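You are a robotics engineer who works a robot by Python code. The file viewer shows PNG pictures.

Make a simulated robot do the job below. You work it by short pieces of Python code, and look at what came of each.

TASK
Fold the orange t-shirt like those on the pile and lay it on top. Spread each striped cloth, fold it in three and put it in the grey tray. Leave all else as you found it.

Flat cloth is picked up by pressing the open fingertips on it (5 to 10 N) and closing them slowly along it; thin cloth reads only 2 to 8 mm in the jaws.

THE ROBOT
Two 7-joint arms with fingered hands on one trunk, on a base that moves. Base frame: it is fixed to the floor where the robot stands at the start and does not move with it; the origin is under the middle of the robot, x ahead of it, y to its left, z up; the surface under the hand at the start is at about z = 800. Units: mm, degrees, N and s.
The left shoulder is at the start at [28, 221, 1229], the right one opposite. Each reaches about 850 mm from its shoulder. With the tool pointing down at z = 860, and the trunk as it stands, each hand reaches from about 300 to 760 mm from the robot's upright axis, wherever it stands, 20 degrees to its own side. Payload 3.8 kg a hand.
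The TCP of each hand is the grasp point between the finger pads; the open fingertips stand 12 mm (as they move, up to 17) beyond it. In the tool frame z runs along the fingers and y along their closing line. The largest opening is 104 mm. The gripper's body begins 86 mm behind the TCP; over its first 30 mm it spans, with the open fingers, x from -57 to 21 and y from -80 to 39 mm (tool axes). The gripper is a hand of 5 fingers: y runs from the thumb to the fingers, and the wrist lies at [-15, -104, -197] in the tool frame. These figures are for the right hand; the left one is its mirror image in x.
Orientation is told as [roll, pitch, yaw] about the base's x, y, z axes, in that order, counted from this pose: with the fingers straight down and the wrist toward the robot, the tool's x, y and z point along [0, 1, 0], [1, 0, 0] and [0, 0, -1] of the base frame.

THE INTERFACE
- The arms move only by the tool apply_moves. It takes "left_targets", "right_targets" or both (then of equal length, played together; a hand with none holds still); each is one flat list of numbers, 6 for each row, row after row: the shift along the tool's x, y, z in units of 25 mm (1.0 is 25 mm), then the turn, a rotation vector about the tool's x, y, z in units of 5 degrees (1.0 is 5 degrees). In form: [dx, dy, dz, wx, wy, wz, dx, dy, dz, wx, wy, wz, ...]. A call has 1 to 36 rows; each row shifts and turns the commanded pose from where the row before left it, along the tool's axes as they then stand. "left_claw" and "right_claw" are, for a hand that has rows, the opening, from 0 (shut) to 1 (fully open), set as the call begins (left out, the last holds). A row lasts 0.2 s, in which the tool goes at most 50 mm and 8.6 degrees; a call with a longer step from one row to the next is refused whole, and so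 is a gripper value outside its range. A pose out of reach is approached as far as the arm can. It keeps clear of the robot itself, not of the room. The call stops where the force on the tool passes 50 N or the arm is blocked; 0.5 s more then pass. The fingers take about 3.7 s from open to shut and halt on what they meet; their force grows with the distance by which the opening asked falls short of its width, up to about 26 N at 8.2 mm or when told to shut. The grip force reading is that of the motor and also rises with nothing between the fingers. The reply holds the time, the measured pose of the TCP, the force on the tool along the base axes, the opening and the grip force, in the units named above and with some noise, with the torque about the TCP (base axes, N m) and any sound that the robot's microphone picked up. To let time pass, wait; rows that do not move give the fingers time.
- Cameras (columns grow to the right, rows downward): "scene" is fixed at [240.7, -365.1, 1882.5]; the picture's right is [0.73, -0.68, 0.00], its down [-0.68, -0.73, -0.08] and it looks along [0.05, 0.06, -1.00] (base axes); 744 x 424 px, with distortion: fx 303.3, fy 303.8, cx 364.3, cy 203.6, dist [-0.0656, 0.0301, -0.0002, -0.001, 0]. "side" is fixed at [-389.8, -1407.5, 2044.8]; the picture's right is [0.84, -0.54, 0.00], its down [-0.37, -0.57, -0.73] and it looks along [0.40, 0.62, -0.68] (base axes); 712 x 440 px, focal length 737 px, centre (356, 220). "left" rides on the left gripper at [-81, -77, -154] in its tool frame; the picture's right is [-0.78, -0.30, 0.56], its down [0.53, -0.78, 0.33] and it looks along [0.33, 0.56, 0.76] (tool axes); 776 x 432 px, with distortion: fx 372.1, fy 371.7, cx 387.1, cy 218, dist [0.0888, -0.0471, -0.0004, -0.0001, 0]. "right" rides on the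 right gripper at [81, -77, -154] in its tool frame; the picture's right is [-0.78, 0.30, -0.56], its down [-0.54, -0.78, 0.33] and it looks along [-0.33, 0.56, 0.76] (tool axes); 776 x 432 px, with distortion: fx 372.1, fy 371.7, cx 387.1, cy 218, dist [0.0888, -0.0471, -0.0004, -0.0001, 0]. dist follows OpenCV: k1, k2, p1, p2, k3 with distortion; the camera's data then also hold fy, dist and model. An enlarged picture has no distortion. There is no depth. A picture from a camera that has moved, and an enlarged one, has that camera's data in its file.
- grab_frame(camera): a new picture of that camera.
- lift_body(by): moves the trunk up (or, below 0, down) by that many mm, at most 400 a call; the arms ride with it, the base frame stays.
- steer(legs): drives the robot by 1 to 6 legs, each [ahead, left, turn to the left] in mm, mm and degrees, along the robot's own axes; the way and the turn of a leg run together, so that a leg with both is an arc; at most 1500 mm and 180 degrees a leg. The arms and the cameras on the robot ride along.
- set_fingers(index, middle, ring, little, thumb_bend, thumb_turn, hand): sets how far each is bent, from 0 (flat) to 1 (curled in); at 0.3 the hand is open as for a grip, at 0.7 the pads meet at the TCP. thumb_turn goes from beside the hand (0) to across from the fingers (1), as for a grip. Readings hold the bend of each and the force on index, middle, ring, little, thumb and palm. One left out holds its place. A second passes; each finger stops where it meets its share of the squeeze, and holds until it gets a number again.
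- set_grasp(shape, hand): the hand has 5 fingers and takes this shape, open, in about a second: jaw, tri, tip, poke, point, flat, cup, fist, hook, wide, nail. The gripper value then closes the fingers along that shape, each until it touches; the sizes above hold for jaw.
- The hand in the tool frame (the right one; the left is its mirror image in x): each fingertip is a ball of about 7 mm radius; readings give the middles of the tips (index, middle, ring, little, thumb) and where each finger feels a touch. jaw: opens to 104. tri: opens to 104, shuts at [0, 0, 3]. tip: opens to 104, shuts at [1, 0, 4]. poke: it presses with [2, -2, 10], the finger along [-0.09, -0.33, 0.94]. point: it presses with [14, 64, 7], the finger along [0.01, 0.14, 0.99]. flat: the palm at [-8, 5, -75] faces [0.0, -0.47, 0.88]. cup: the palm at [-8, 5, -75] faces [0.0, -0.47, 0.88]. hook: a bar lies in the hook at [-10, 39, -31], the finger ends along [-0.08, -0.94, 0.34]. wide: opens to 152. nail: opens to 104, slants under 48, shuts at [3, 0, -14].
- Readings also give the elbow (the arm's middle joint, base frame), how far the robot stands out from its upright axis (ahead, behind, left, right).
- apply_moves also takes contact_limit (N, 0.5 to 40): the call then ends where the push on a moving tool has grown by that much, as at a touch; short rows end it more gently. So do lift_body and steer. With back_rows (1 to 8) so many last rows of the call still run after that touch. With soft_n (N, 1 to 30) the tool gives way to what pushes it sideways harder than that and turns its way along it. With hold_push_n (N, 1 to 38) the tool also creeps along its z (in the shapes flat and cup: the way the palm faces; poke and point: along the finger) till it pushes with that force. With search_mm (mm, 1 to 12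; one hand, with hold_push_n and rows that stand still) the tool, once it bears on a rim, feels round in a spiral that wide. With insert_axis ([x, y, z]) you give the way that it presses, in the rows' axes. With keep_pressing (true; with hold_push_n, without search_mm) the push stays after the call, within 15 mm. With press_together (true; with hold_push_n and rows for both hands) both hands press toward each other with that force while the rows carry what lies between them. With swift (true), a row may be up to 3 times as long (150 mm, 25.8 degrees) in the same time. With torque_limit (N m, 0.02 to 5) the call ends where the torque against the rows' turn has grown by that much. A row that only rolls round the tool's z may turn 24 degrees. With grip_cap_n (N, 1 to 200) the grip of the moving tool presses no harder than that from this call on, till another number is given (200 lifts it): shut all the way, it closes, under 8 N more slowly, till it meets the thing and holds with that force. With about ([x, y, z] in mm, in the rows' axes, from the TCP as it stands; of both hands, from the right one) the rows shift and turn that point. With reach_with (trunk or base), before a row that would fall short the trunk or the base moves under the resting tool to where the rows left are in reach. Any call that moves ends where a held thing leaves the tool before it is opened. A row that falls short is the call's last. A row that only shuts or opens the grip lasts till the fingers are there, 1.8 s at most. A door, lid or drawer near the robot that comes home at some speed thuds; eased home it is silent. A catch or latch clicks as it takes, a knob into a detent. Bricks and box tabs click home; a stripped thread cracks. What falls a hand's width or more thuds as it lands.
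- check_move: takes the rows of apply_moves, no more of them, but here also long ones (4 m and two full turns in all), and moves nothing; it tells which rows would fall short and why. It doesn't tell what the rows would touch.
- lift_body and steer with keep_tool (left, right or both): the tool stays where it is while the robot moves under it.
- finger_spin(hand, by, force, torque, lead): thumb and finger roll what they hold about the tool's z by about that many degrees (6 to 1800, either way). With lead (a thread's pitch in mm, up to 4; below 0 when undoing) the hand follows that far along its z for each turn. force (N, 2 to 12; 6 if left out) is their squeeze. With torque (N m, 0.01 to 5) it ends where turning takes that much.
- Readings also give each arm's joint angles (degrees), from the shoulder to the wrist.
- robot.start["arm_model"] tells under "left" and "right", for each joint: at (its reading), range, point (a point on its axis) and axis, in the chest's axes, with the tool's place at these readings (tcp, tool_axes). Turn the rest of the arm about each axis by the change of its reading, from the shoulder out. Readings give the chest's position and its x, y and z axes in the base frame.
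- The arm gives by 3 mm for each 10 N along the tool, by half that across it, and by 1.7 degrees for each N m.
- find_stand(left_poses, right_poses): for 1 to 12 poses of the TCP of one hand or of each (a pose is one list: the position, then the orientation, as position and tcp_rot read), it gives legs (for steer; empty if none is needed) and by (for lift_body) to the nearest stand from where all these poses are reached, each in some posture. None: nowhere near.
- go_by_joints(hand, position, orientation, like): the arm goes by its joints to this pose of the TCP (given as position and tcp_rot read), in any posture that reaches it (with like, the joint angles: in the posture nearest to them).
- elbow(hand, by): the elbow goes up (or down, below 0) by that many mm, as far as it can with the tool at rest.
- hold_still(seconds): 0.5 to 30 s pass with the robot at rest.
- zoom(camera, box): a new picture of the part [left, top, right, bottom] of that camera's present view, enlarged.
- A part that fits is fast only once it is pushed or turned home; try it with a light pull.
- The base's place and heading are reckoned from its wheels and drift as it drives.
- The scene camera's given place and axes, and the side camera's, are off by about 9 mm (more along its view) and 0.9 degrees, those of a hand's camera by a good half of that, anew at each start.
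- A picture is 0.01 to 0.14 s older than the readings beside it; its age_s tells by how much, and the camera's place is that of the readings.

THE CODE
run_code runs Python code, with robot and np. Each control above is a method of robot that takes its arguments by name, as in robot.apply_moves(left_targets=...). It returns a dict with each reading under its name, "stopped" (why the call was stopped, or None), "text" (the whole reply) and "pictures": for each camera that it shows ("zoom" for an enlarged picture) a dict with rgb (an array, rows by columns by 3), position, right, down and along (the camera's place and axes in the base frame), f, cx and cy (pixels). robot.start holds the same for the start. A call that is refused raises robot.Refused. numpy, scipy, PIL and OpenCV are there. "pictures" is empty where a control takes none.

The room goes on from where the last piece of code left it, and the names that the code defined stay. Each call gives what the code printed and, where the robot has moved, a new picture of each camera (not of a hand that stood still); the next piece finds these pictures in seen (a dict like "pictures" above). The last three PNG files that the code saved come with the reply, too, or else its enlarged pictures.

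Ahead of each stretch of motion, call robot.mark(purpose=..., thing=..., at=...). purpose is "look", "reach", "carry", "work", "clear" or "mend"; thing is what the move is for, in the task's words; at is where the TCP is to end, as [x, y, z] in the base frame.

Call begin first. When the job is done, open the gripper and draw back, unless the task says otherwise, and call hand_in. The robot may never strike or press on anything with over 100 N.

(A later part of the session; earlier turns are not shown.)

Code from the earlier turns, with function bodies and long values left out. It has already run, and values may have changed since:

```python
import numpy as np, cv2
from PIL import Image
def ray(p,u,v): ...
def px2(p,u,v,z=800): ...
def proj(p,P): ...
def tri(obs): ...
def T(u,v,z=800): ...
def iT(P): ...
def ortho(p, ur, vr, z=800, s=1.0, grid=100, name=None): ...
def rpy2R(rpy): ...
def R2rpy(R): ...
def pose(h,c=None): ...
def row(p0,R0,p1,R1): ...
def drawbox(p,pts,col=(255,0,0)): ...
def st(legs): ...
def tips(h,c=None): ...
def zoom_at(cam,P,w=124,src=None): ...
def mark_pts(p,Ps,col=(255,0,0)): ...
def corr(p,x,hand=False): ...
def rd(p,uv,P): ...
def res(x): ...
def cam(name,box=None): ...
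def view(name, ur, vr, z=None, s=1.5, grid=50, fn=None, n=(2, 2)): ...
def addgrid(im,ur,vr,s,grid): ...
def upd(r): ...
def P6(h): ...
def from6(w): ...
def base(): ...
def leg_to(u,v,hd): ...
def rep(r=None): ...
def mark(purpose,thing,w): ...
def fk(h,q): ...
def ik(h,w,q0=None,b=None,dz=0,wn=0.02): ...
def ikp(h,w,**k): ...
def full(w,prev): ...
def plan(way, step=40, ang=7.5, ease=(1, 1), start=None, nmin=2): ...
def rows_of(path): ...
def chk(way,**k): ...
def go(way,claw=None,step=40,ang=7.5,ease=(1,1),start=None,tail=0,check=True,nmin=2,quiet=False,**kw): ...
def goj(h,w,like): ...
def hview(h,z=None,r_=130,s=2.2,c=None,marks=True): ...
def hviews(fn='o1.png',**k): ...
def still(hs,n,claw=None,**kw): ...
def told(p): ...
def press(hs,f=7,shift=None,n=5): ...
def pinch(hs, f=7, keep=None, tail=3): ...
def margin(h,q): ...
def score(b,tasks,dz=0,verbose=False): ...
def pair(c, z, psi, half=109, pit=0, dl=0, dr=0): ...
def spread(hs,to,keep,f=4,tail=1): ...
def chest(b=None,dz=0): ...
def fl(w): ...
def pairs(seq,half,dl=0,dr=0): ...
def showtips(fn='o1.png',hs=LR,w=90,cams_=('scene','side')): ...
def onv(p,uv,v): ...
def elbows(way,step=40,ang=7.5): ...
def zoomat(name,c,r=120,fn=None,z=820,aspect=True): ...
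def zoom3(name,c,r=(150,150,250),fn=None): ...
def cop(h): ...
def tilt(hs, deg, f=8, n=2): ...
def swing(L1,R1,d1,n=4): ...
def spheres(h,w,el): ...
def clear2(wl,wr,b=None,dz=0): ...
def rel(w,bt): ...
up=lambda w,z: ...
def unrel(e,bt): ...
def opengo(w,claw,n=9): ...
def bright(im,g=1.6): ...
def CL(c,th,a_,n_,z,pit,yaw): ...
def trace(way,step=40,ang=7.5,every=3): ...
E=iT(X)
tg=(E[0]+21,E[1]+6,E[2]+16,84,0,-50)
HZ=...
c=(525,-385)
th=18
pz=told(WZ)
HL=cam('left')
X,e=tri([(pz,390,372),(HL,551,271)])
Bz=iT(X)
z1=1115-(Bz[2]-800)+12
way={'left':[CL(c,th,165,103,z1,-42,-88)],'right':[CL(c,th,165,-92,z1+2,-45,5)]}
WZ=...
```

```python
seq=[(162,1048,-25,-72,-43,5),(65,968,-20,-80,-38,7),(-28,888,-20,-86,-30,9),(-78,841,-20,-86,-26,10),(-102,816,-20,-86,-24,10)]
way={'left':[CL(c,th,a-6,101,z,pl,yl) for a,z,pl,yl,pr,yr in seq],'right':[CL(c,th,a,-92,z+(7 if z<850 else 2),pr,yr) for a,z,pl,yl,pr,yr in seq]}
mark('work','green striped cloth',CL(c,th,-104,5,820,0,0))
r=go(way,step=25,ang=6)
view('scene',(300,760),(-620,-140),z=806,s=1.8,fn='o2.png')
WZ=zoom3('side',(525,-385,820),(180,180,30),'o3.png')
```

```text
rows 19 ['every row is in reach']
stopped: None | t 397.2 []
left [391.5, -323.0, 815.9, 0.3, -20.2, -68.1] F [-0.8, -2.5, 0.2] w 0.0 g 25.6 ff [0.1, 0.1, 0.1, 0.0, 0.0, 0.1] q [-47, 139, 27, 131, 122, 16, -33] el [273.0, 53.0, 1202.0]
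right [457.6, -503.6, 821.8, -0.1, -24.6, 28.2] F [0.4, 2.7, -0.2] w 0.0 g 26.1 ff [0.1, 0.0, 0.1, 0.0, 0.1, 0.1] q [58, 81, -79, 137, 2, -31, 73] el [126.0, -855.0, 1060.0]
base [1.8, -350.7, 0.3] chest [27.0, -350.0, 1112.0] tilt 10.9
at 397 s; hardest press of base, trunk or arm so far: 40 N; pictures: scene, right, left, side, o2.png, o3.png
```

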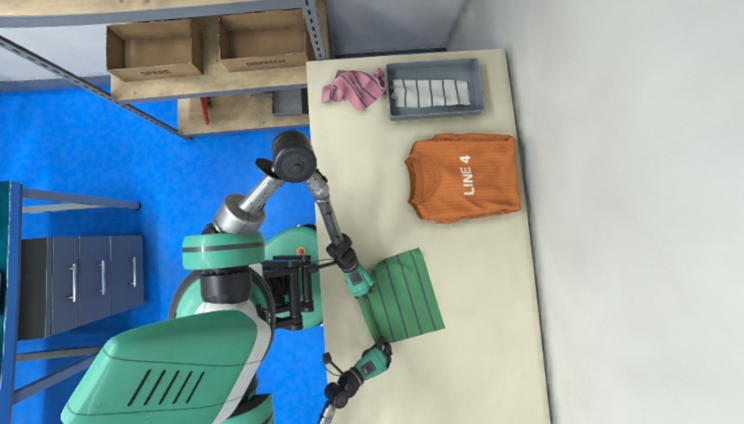

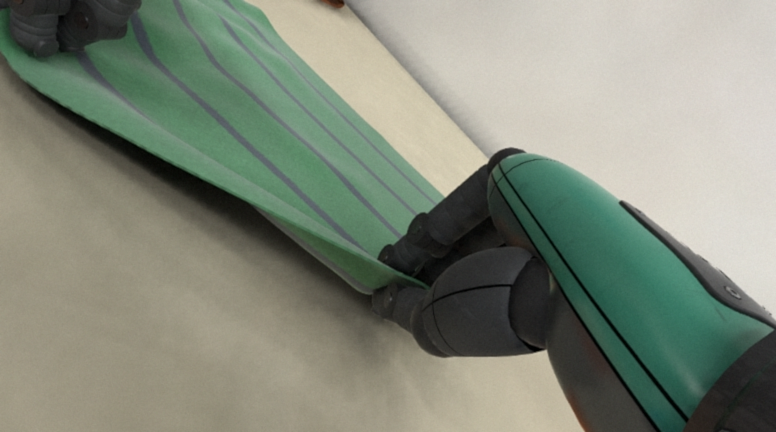

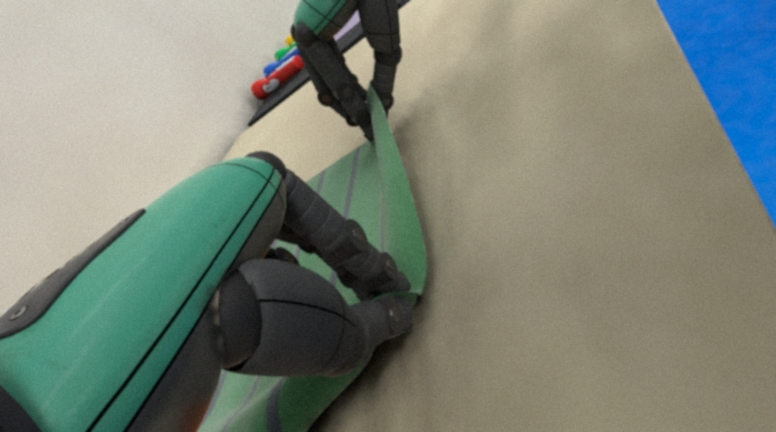

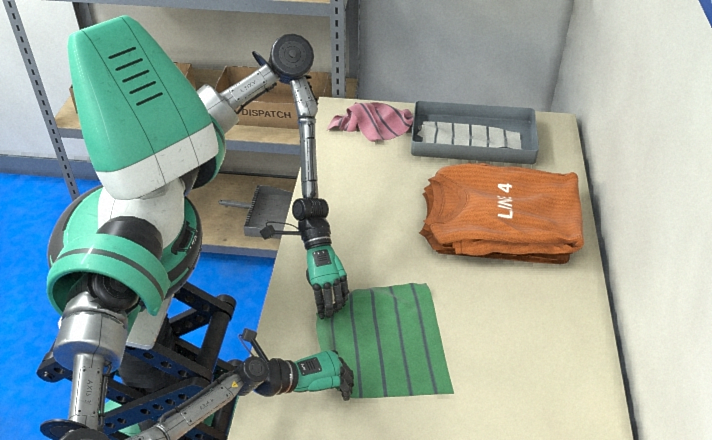

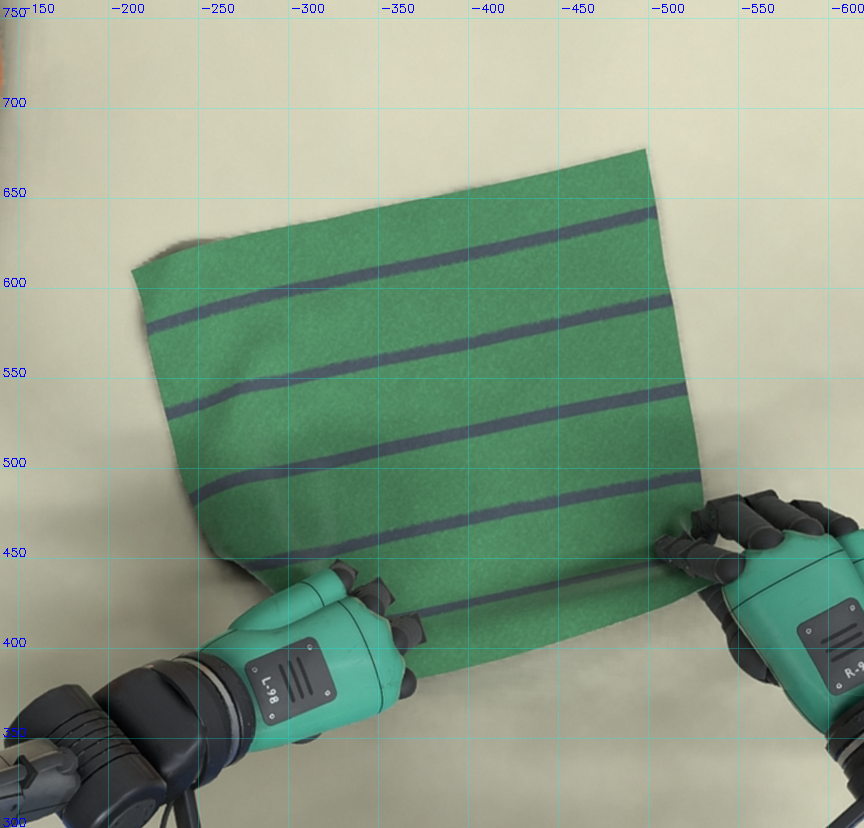

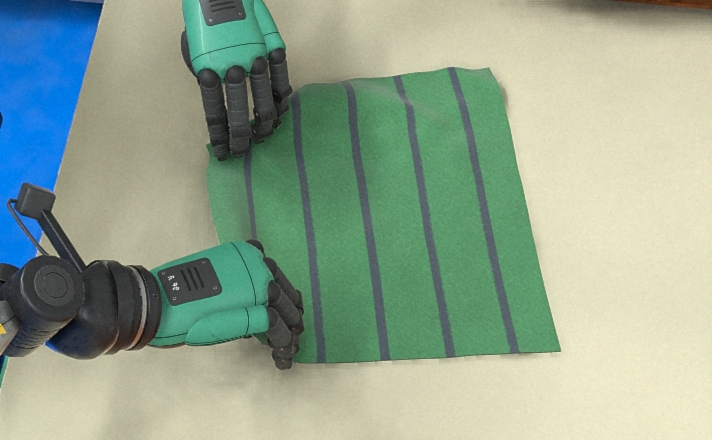

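```python
Image.fromarray(bright(cam('left',[320,220,480,400])['rgb'],1.3)).save('o1.png')
Image.fromarray(bright(cam('right',[0,0,200,140])['rgb'],1.3)).save('o2.png')
Z1=zoom3('side',(400,-330,815),(40,45,15),'o3.png')
```

```text
at 397 s; hardest press of base, trunk or arm so far: 40 N; pictures: o1.png, o2.png, o3.png
```

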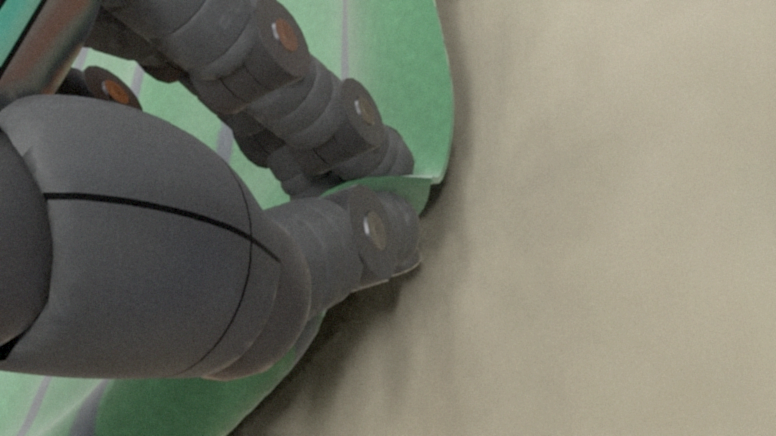

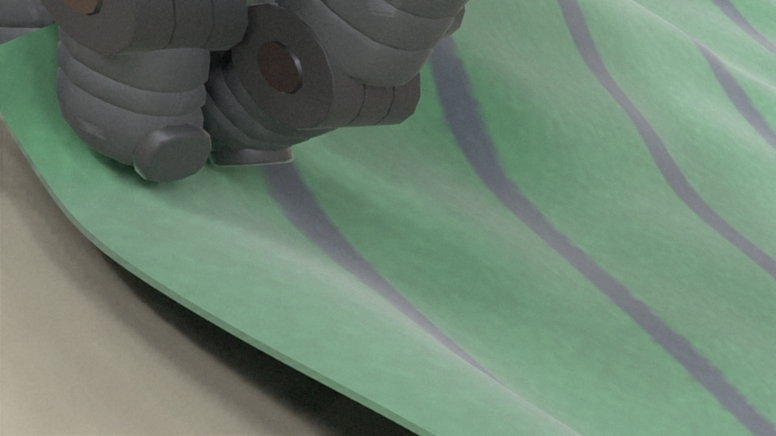

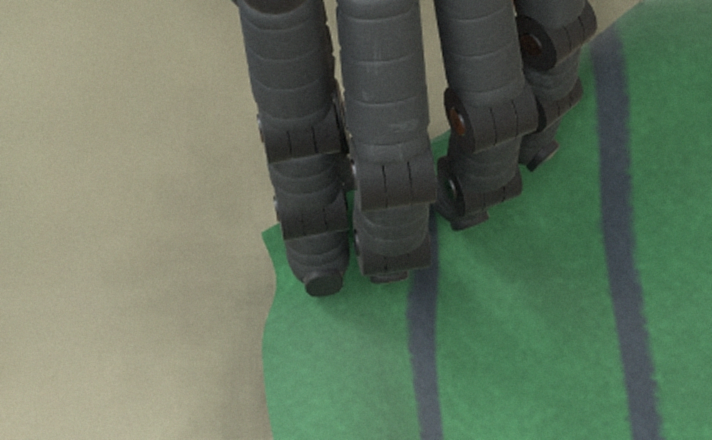

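```python
mark('mend','green striped cloth',CL(c,th,-70,70,885,0,0))
way={'left':[CL(c,th,-95,92,850,-20,-86),CL(c,th,-70,70,888,-12,-80)]}
r=go(way,step=20,tail=2)
Image.fromarray(bright(cam('left',[280,200,620,432])['rgb'],1.3)).save('o1.png')
HR=cam('right');Image.fromarray(bright(HR['rgb'],1.3)).save('o2.png')
Z1=zoom3('side',(430,-320,840),(80,70,40),'o3.png')
```

```text
rows 7 ['left hand would fall short: row 7 (row 7: joint 2, 5 at its end (1 is at the shoulder); short by 5.0 mm and 2.0 degrees; another posture of the arm reaches the last pose; with reach_with the robot looks for a place from which the rows are in reach)']
NOT MOVED
at 397 s; hardest press of base, trunk or arm so far: 40 N; pictures: scene, side, o1.png, o2.png, o3.png
```

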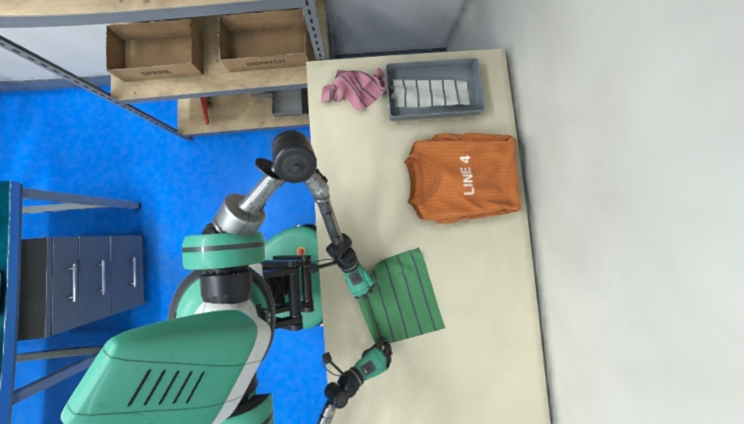

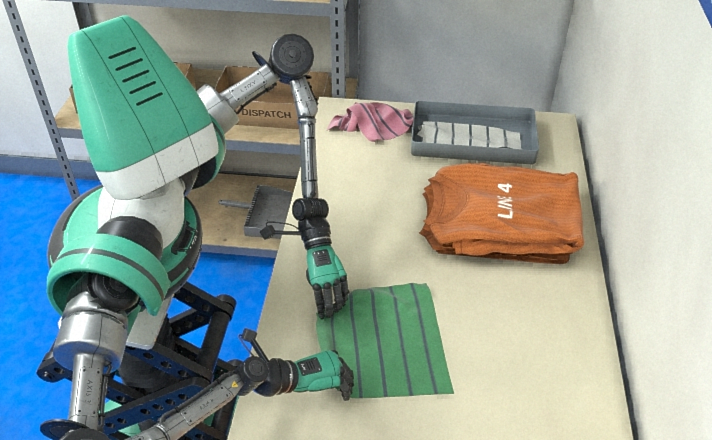

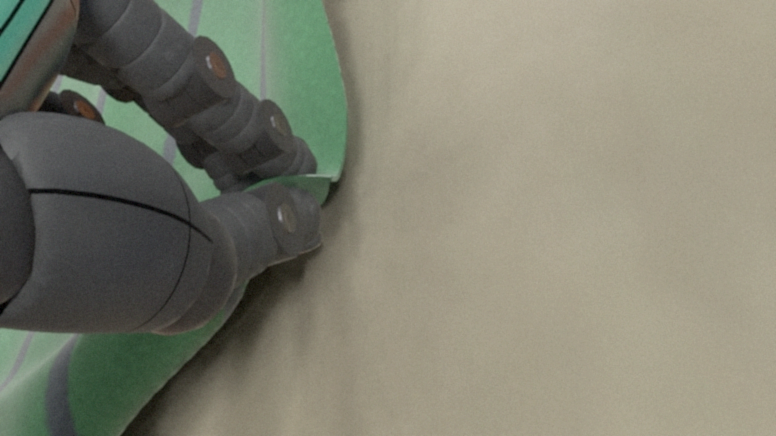

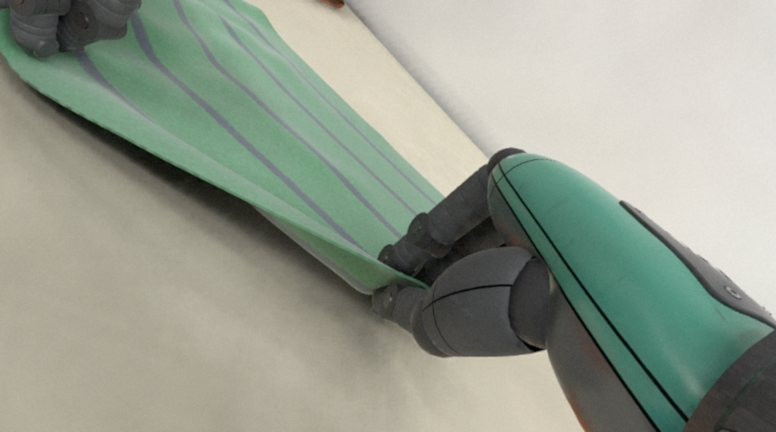

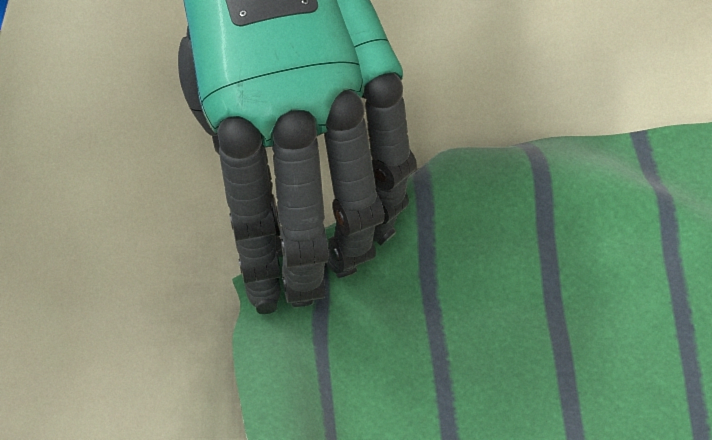

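```python
for a_,n_,z_,p_,y_ in [(-70,74,886,-24,-80),(-70,78,884,-28,-78),(-72,82,880,-28,-72)]:
    way={'left':[CL(c,th,-95,93,850,-22,-84),CL(c,th,a_,n_,z_,p_,y_)]}
    if chk(way,step=20): break
r=go(way,step=20,tail=2)
Image.fromarray(bright(cam('left',[280,200,620,432])['rgb'],1.3)).save('o1.png')
HR=cam('right');Image.fromarray(bright(HR['rgb'],1.3)).save('o2.png')
Z1=zoom3('side',(430,-320,840),(80,70,40),'o3.png')
```

```text
rows 7 ['every row is in reach']
rows 7 ['every row is in reach']
stopped: None | t 399.2 []
left [435.8, -336.1, 885.5, -0.3, -23.7, -62.3] F [0.4, 0.0, -0.3] w 0.0 g 26.2 ff [0.1, 0.0, 0.0, 0.0, 0.0, 0.0] q [-39, 138, 31, 130, 130, 12, -29] el [255.0, 55.0, 1233.0]
right [458.3, -504.2, 821.9, -0.1, -24.6, 28.2] F [-0.7, 0.0, 0.0] w 0.0 g 26.2 ff [0.1, 0.0, 0.1, 0.0, 0.1, 0.0] q [59, 81, -79, 137, 2, -31, 72] el [126.0, -855.0, 1060.0]
base [1.8, -350.7, 0.3] chest [27.0, -350.0, 1112.0] tilt 11.0
at 399 s; hardest press of base, trunk or arm so far: 40 N; pictures: scene, left, side, o1.png, o2.png, o3.png
```

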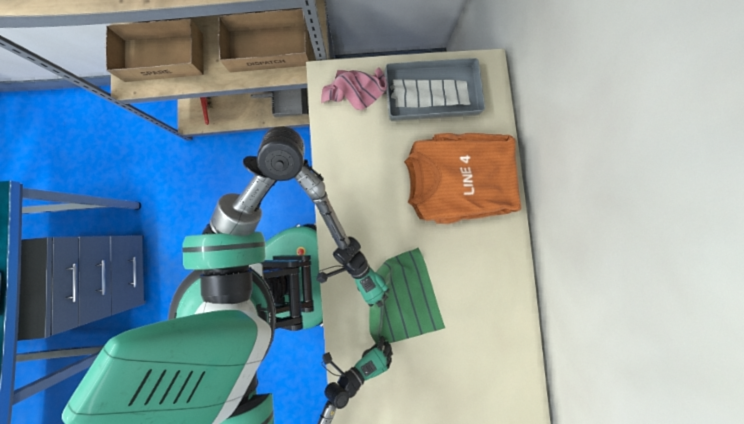

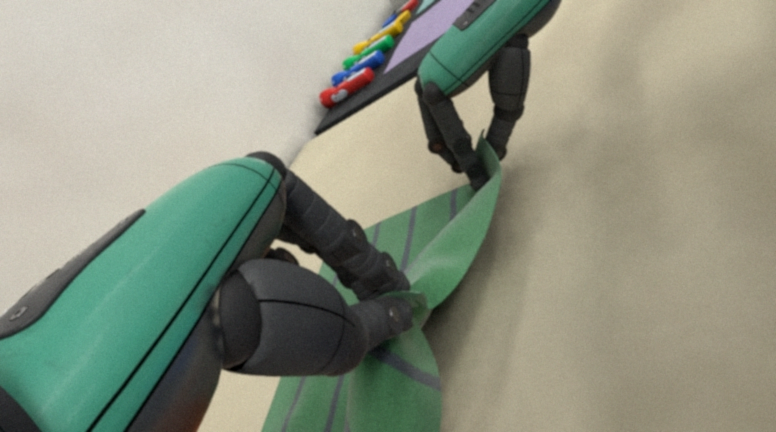

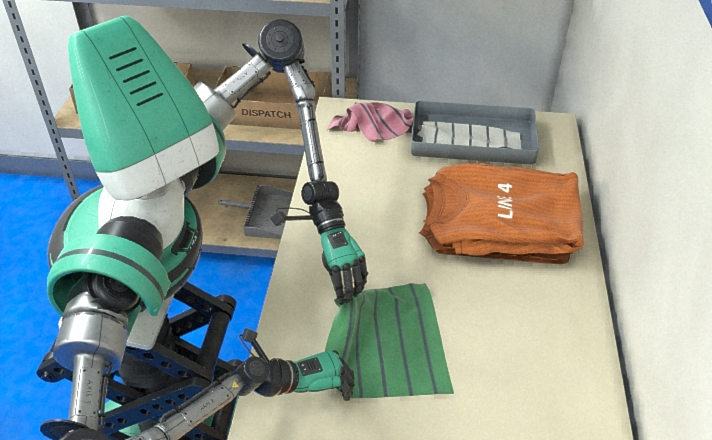

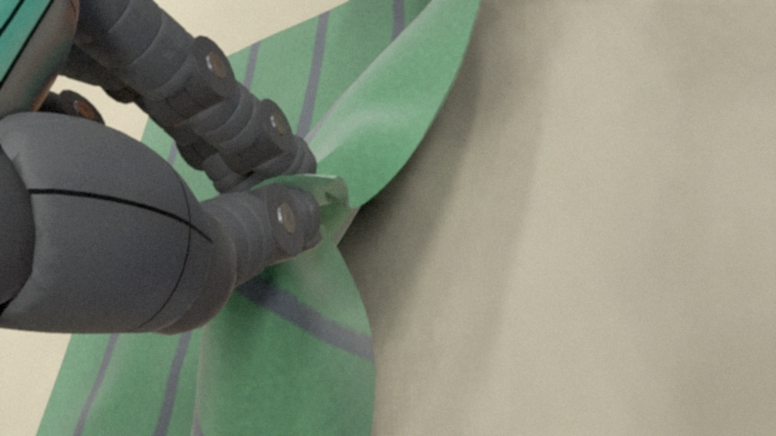

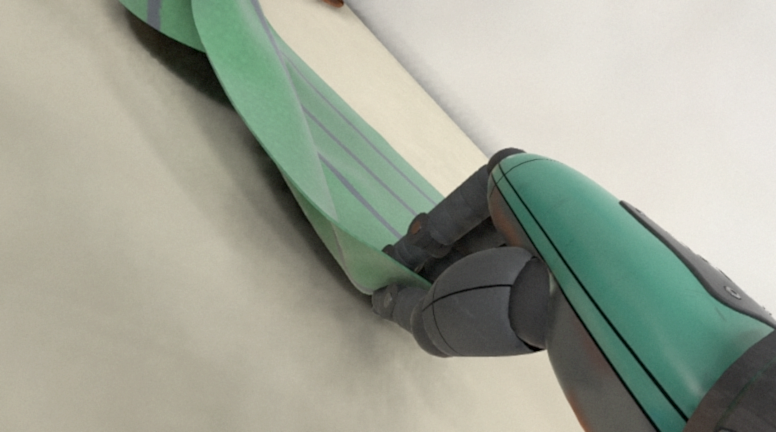

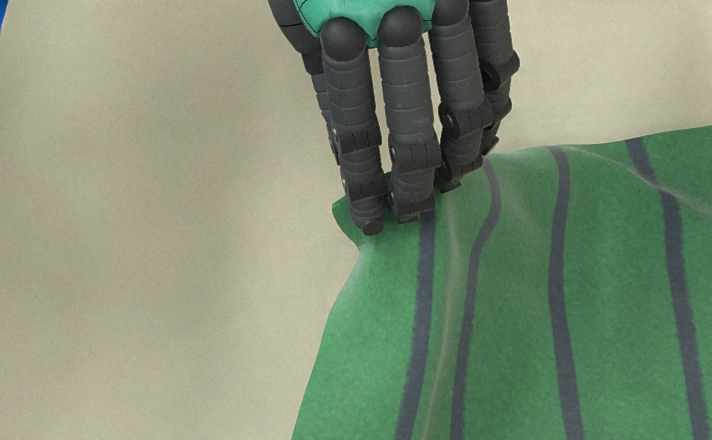

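```python
LZ=cam('left',[280,200,620,432]);HR=cam('right');RZ=cam('right',[90,0,290,120]);Image.fromarray(bright(RZ['rgb'],1.4)).save('o1.png')
X,e=tri([(LZ,373,358),(HR,156,27)]);print('stripe end',iT(X).round(),e)
for q in [(338,245),(373,435),(200,400)]:
    print(q,[iT(px2(LZ,*q,z)).round().tolist() for z in (800,820,840,860)])
S1=zoom3('scene',(430,-320,840),(70,80,30),'o2.png')
Image.fromarray(bright(cam('left',[330,250,490,432])['rgb'],1.4)).save('o3.png')
```

```text
stripe end [ 449. -320.  820.] [5.1076972226260455, 5.107697222626049]
(338, 245) [[487.0, -364.0, 800.0], [469.0, -353.0, 820.0], [450.0, -343.0, 840.0], [431.0, -332.0, 860.0]]
(373, 435) [[452.0, -301.0, 800.0], [437.0, -297.0, 820.0], [422.0, -293.0, 840.0], [407.0, -289.0, 860.0]]
(200, 400) [[533.0, -301.0, 800.0], [510.0, -297.0, 820.0], [486.0, -293.0, 840.0], [463.0, -289.0, 860.0]]
at 399 s; hardest press of base, trunk or arm so far: 40 N; pictures: o1.png, o2.png, o3.png
```

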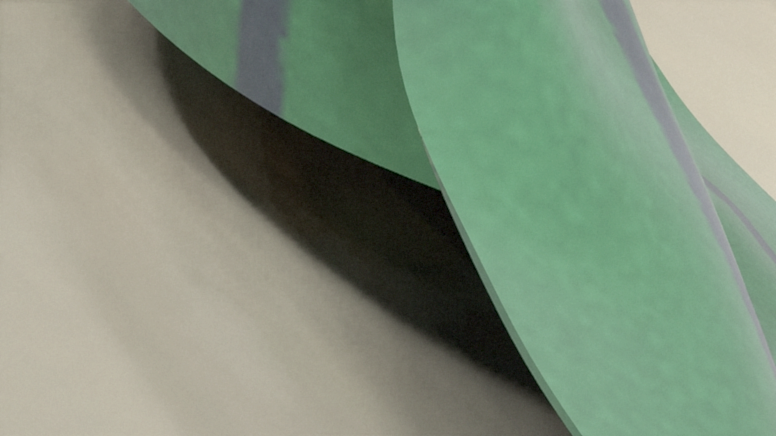

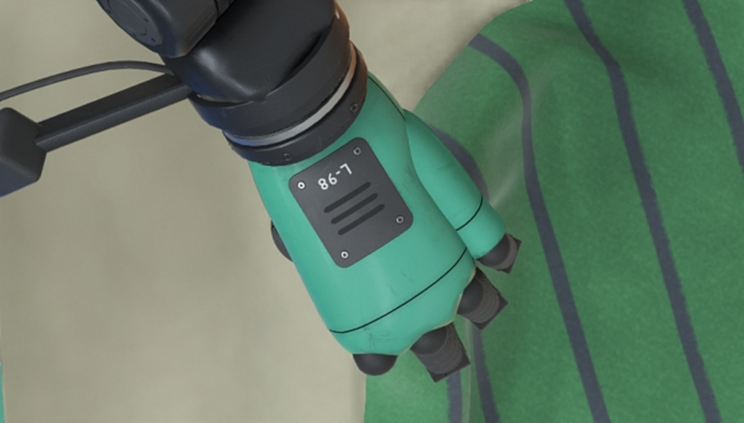

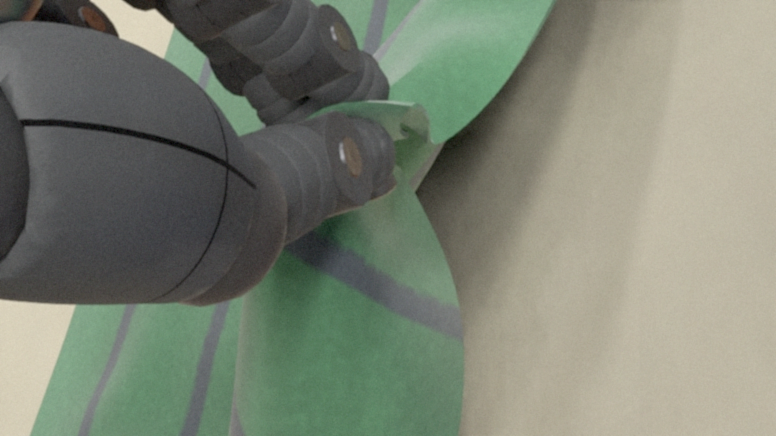

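```python
for ne,p_,y_ in [(25,-25,-80),(35,-28,-78),(40,-30,-72),(48,-30,-72)]:
    way={'left':[CL(c,th,-62,(74+ne)/2-4,858,p_,y_),CL(c,th,-66,ne,822,p_,y_)]}
    print(way['left'][-1],clear2(way['left'][-1],tuple(P6('right')))['gap'])
    if chk(way,step=15): break
trace(way,step=15)
```

```text
(np.float64(454.5048450651462), np.float64(-381.61870872136774), 822, 0, -25, -62) 73
rows 8 ['every row is in reach']
left [438, -339, 883, 0, -24, -62] [-41, 138, 33, 129, 133, 12, -32] [258, 56, 1225] 0
left [452, -361, 858, 0, -25, -62] [-50, 141, 38, 125, 139, 15, -41] [285, 42, 1198] 0
left [454, -380, 826, 0, -25, -62] [-59, 144, 42, 121, 143, 18, -47] [305, 27, 1169] 0
left [455, -382, 822, 0, -25, -62] [-60, 144, 42, 120, 143, 18, -48] [307, 26, 1165] 0
at 399 s; hardest press of base, trunk or arm so far: 40 N; pictures: scene, side
```

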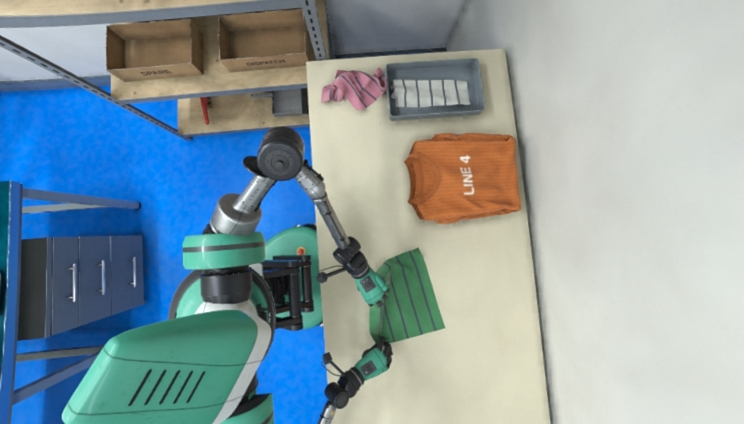

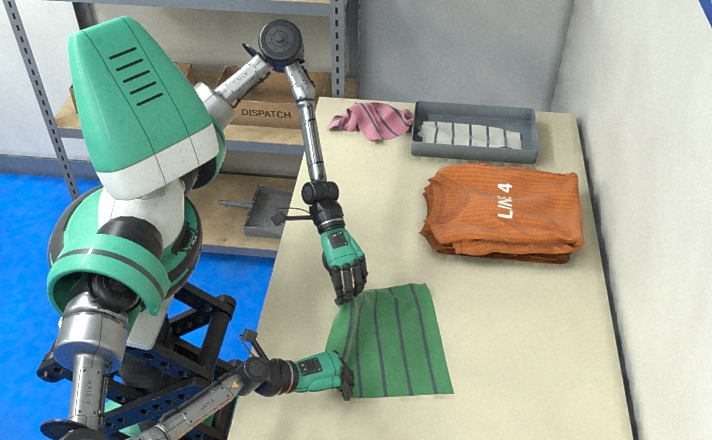

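```python
mark('mend','green striped cloth',CL(c,th,-66,27,832,0,0))
way={'left':[CL(c,th,-62,46,860,-25,-80),CL(c,th,-64,27,832,-25,-80)]}
r=go(way,step=15,tail=1)
Image.fromarray(bright(cam('left',[280,200,620,432])['rgb'],1.3)).save('o1.png')
HR=cam('right');Image.fromarray(bright(HR['rgb'],1.3)).save('o2.png')
Z1=zoom3('side',(440,-340,830),(80,90,30),'o3.png')
```

```text
rows 7 ['every row is in reach']
stopped: None | t 401.1 []
left [456.1, -379.5, 832.5, 0.1, -25.0, -61.9] F [0.5, 0.2, 0.0] w 0.0 g 25.9 ff [0.0, 0.0, 0.1, 0.0, 0.0, 0.0] q [-54, 147, 38, 121, 138, 19, -39] el [307.0, 16.0, 1187.0]
right [458.3, -504.1, 822.0, -0.1, -24.6, 28.2] F [-0.7, 0.4, -0.2] w 0.0 g 26.1 ff [0.0, 0.0, 0.0, 0.0, 0.0, 0.0] q [59, 82, -78, 137, 2, -31, 72] el [126.0, -855.0, 1059.0]
base [1.8, -350.7, 0.3] chest [27.0, -350.0, 1111.0] tilt 11.0
at 401 s; hardest press of base, trunk or arm so far: 40 N; pictures: scene, left, side, o1.png, o2.png, o3.png
```

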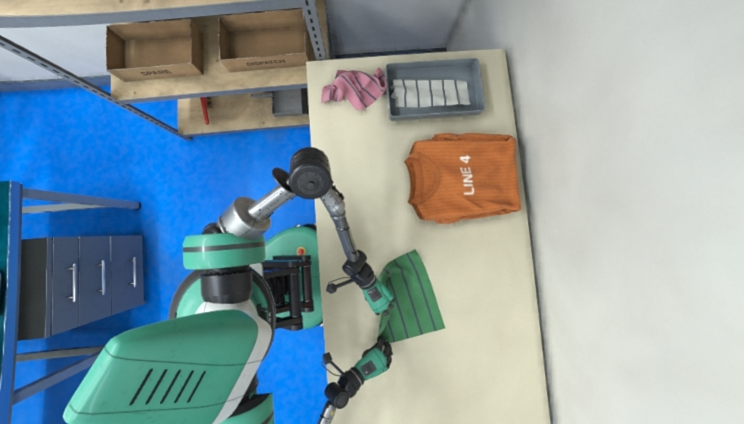

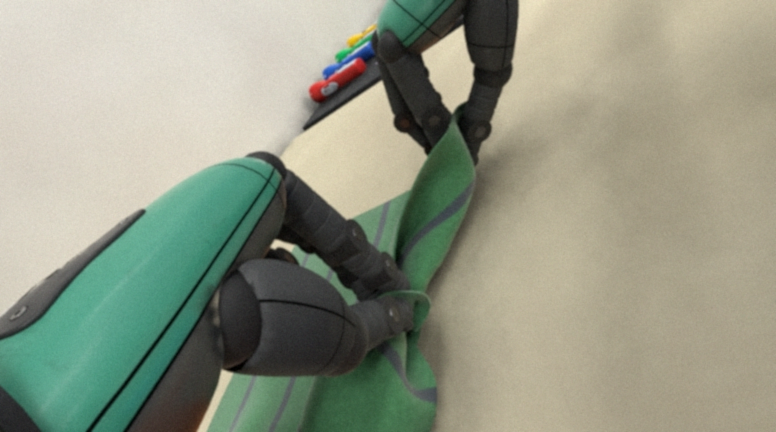

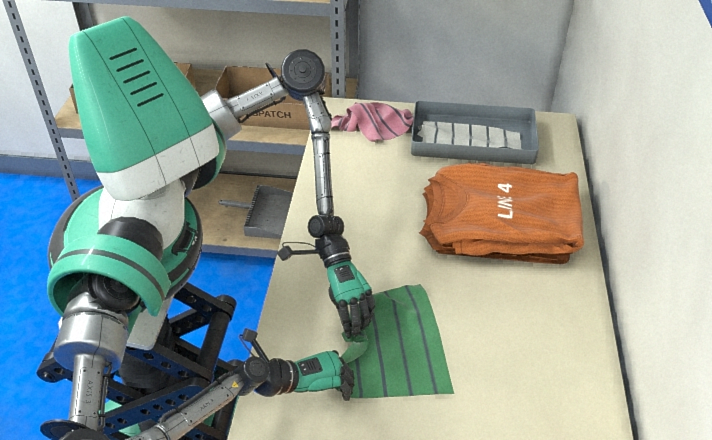

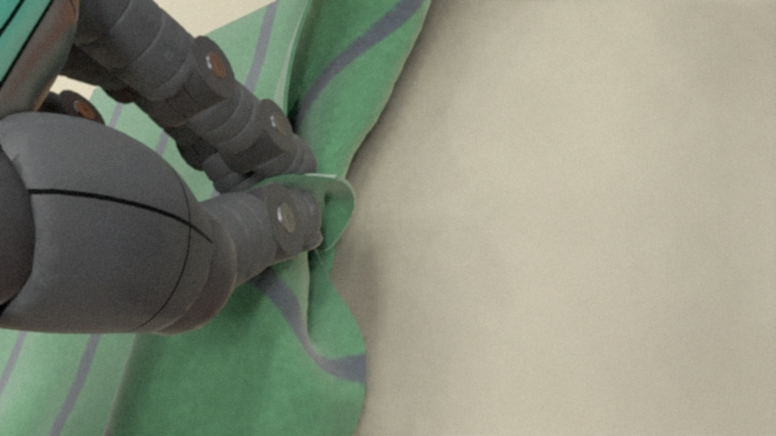

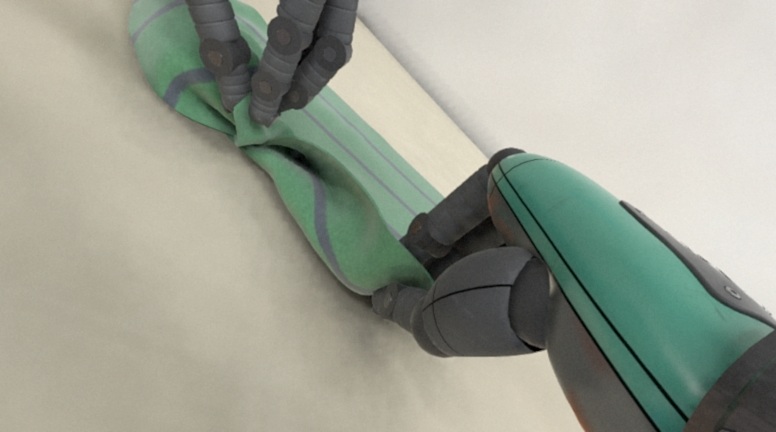

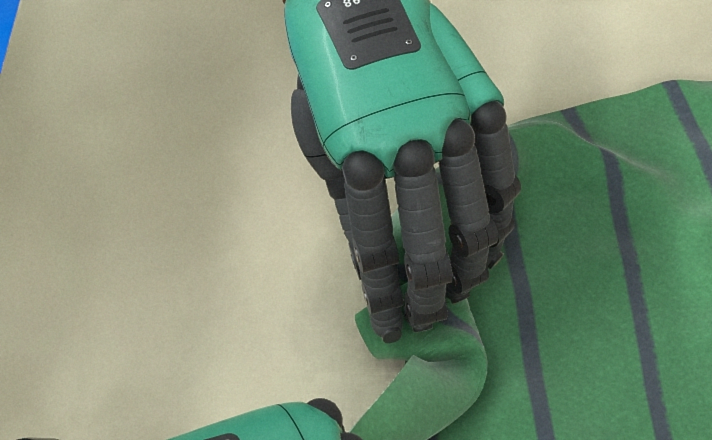

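```python
r=opengo({'left':[CL(c,th,-66,36,836,-22,-80)]},{'left':0.36},7);rep(r)
Image.fromarray(bright(cam('left',[280,200,620,432])['rgb'],1.3)).save('o1.png')
HR=cam('right');Image.fromarray(bright(cam('right',[100,0,450,300])['rgb'],1.3)).save('o2.png')
Image.fromarray(bright(hview('left',z=801,r_=90,s=4),1.3)).save('o3.png')
```

```text
stopped: None | t 403.0 []
left [450.7, -371.1, 835.2, -0.1, -22.1, -61.9] F [0.4, 0.4, -0.1] w 37.0 g 0.1 ff [0.0, 0.0, 0.0, 0.0, 0.1, 0.1] q [-52, 147, 37, 122, 143, 17, -42] el [302.0, 18.0, 1200.0]
right [458.4, -504.4, 822.0, -0.1, -24.6, 28.2] F [-0.7, 0.1, -0.2] w 0.0 g 26.0 ff [0.0, 0.1, 0.0, 0.1, 0.1, 0.1] q [59, 81, -79, 137, 2, -31, 72] el [126.0, -855.0, 1060.0]
base [1.8, -350.7, 0.3] chest [27.0, -350.0, 1111.0] tilt 11.0
at 403 s; hardest press of base, trunk or arm so far: 40 N; pictures: scene, left, side, o1.png, o2.png, o3.png
```

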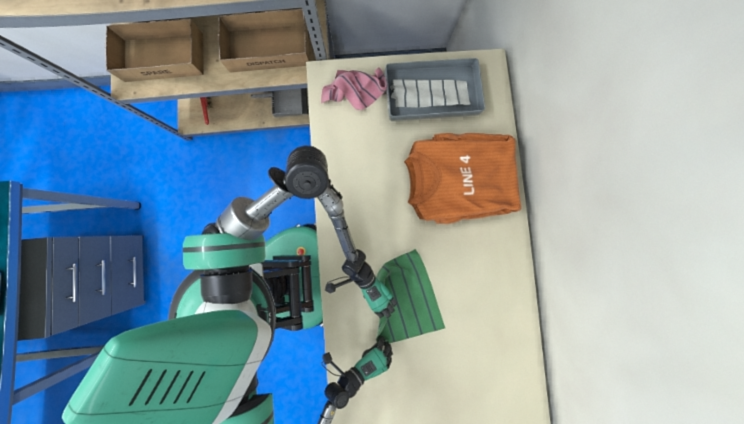

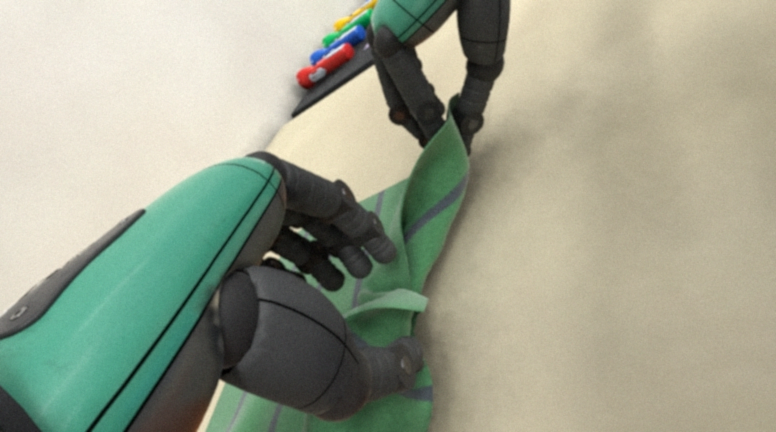

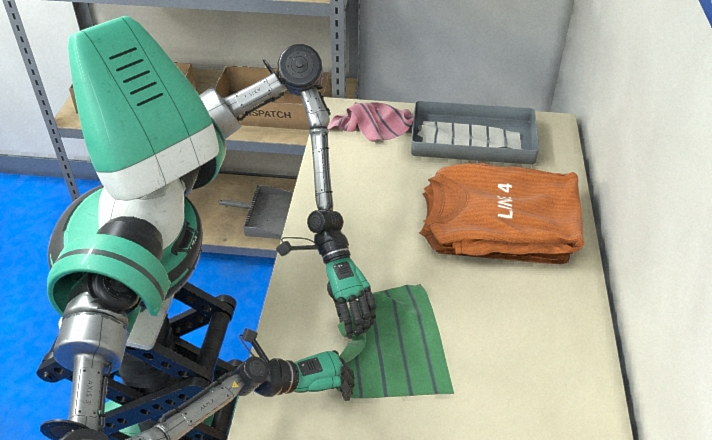

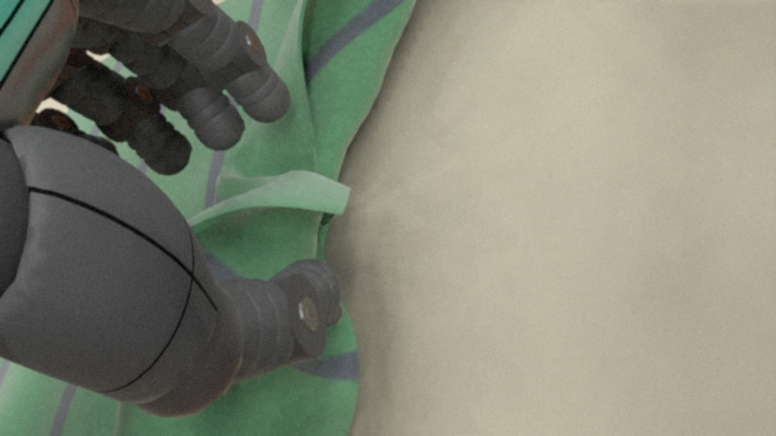

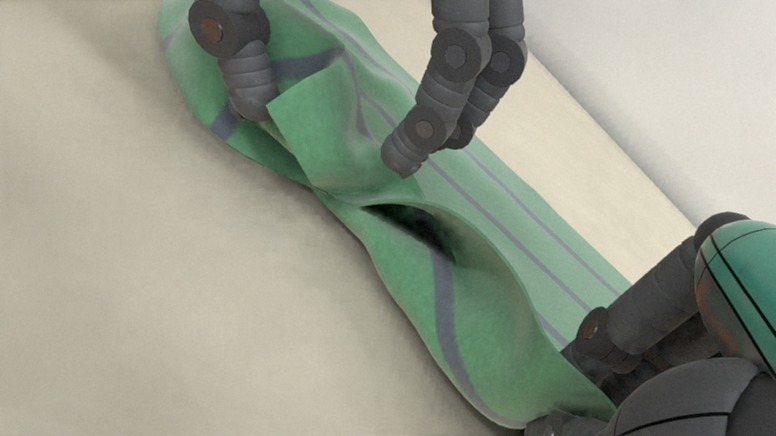

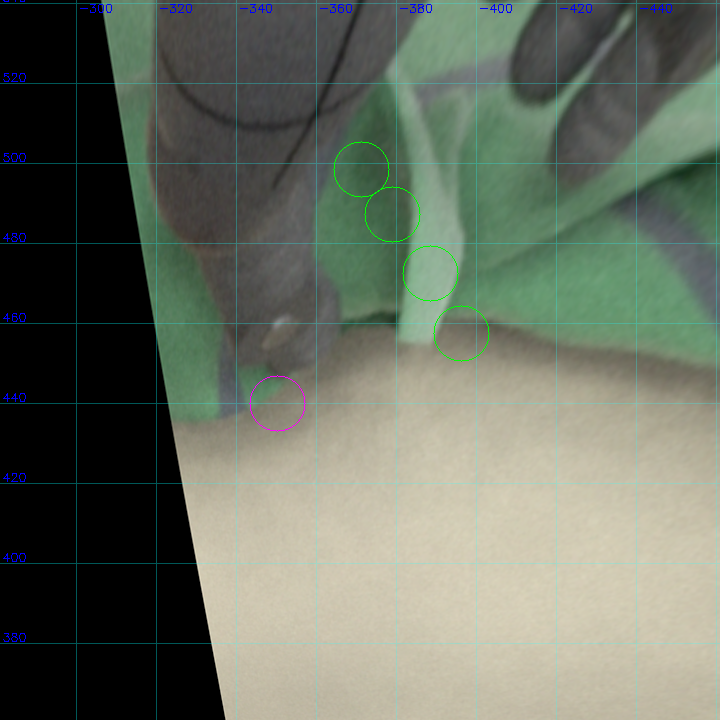

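```python
mark('mend','green striped cloth',(410,-270,819))
r=go({'left':[(458,-364,823,0,-22,-62)]},step=15,quiet=True)
r=press(['left'],4,n=3);print(P6('left').round(1),iT(tips('left')[4]).round(1),cop('left'))
L=P6('left')
way={'left':[(L[0]-20,L[1]+42,L[2],0,-22,-62),(L[0]-48,L[1]+92,L[2],0,-22,-62)]}
r=go(way,step=10,hold_push_n=3.5)
Image.fromarray(bright(cam('left')['rgb'],1.3)).save('o1.png')
Image.fromarray(bright(cam('right')['rgb'],1.3)).save('o2.png')
view('scene',(300,760),(-620,-140),z=806,s=1.8,fn='o3.png');
```

```text
rows 3 ['every row is in reach']
[ 4.593e+02 -3.658e+02  8.180e+02 -1.000e-01 -2.200e+01 -6.190e+01] [ 449.1 -345.4  804.4] [ -7.4 -16.2  -3.6]
rows 13 ['every row is in reach']
stopped: None | t 410.3 []
left [412.3, -274.7, 811.9, 0.3, -21.7, -62.1] F [1.1, 1.9, 7.2] w 32.3 g 0.0 ff [0.1, 0.0, 0.0, 0.0, 3.9, 0.1] q [-51, 122, 30, 130, 124, 8, -44] el [224.0, 112.0, 1158.0]
right [457.7, -503.3, 822.3, -0.2, -24.6, 28.3] F [-0.5, 0.4, -0.2] w 0.0 g 26.0 ff [0.0, 0.1, 0.0, 0.1, 0.0, 0.1] q [59, 81, -79, 137, 2, -31, 72] el [126.0, -855.0, 1060.0]
base [1.6, -350.5, 0.4] chest [27.0, -349.0, 1111.0] tilt 11.0
at 411 s; hardest press of base, trunk or arm so far: 40 N; pictures: scene, left, side, o1.png, o2.png, o3.png
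```

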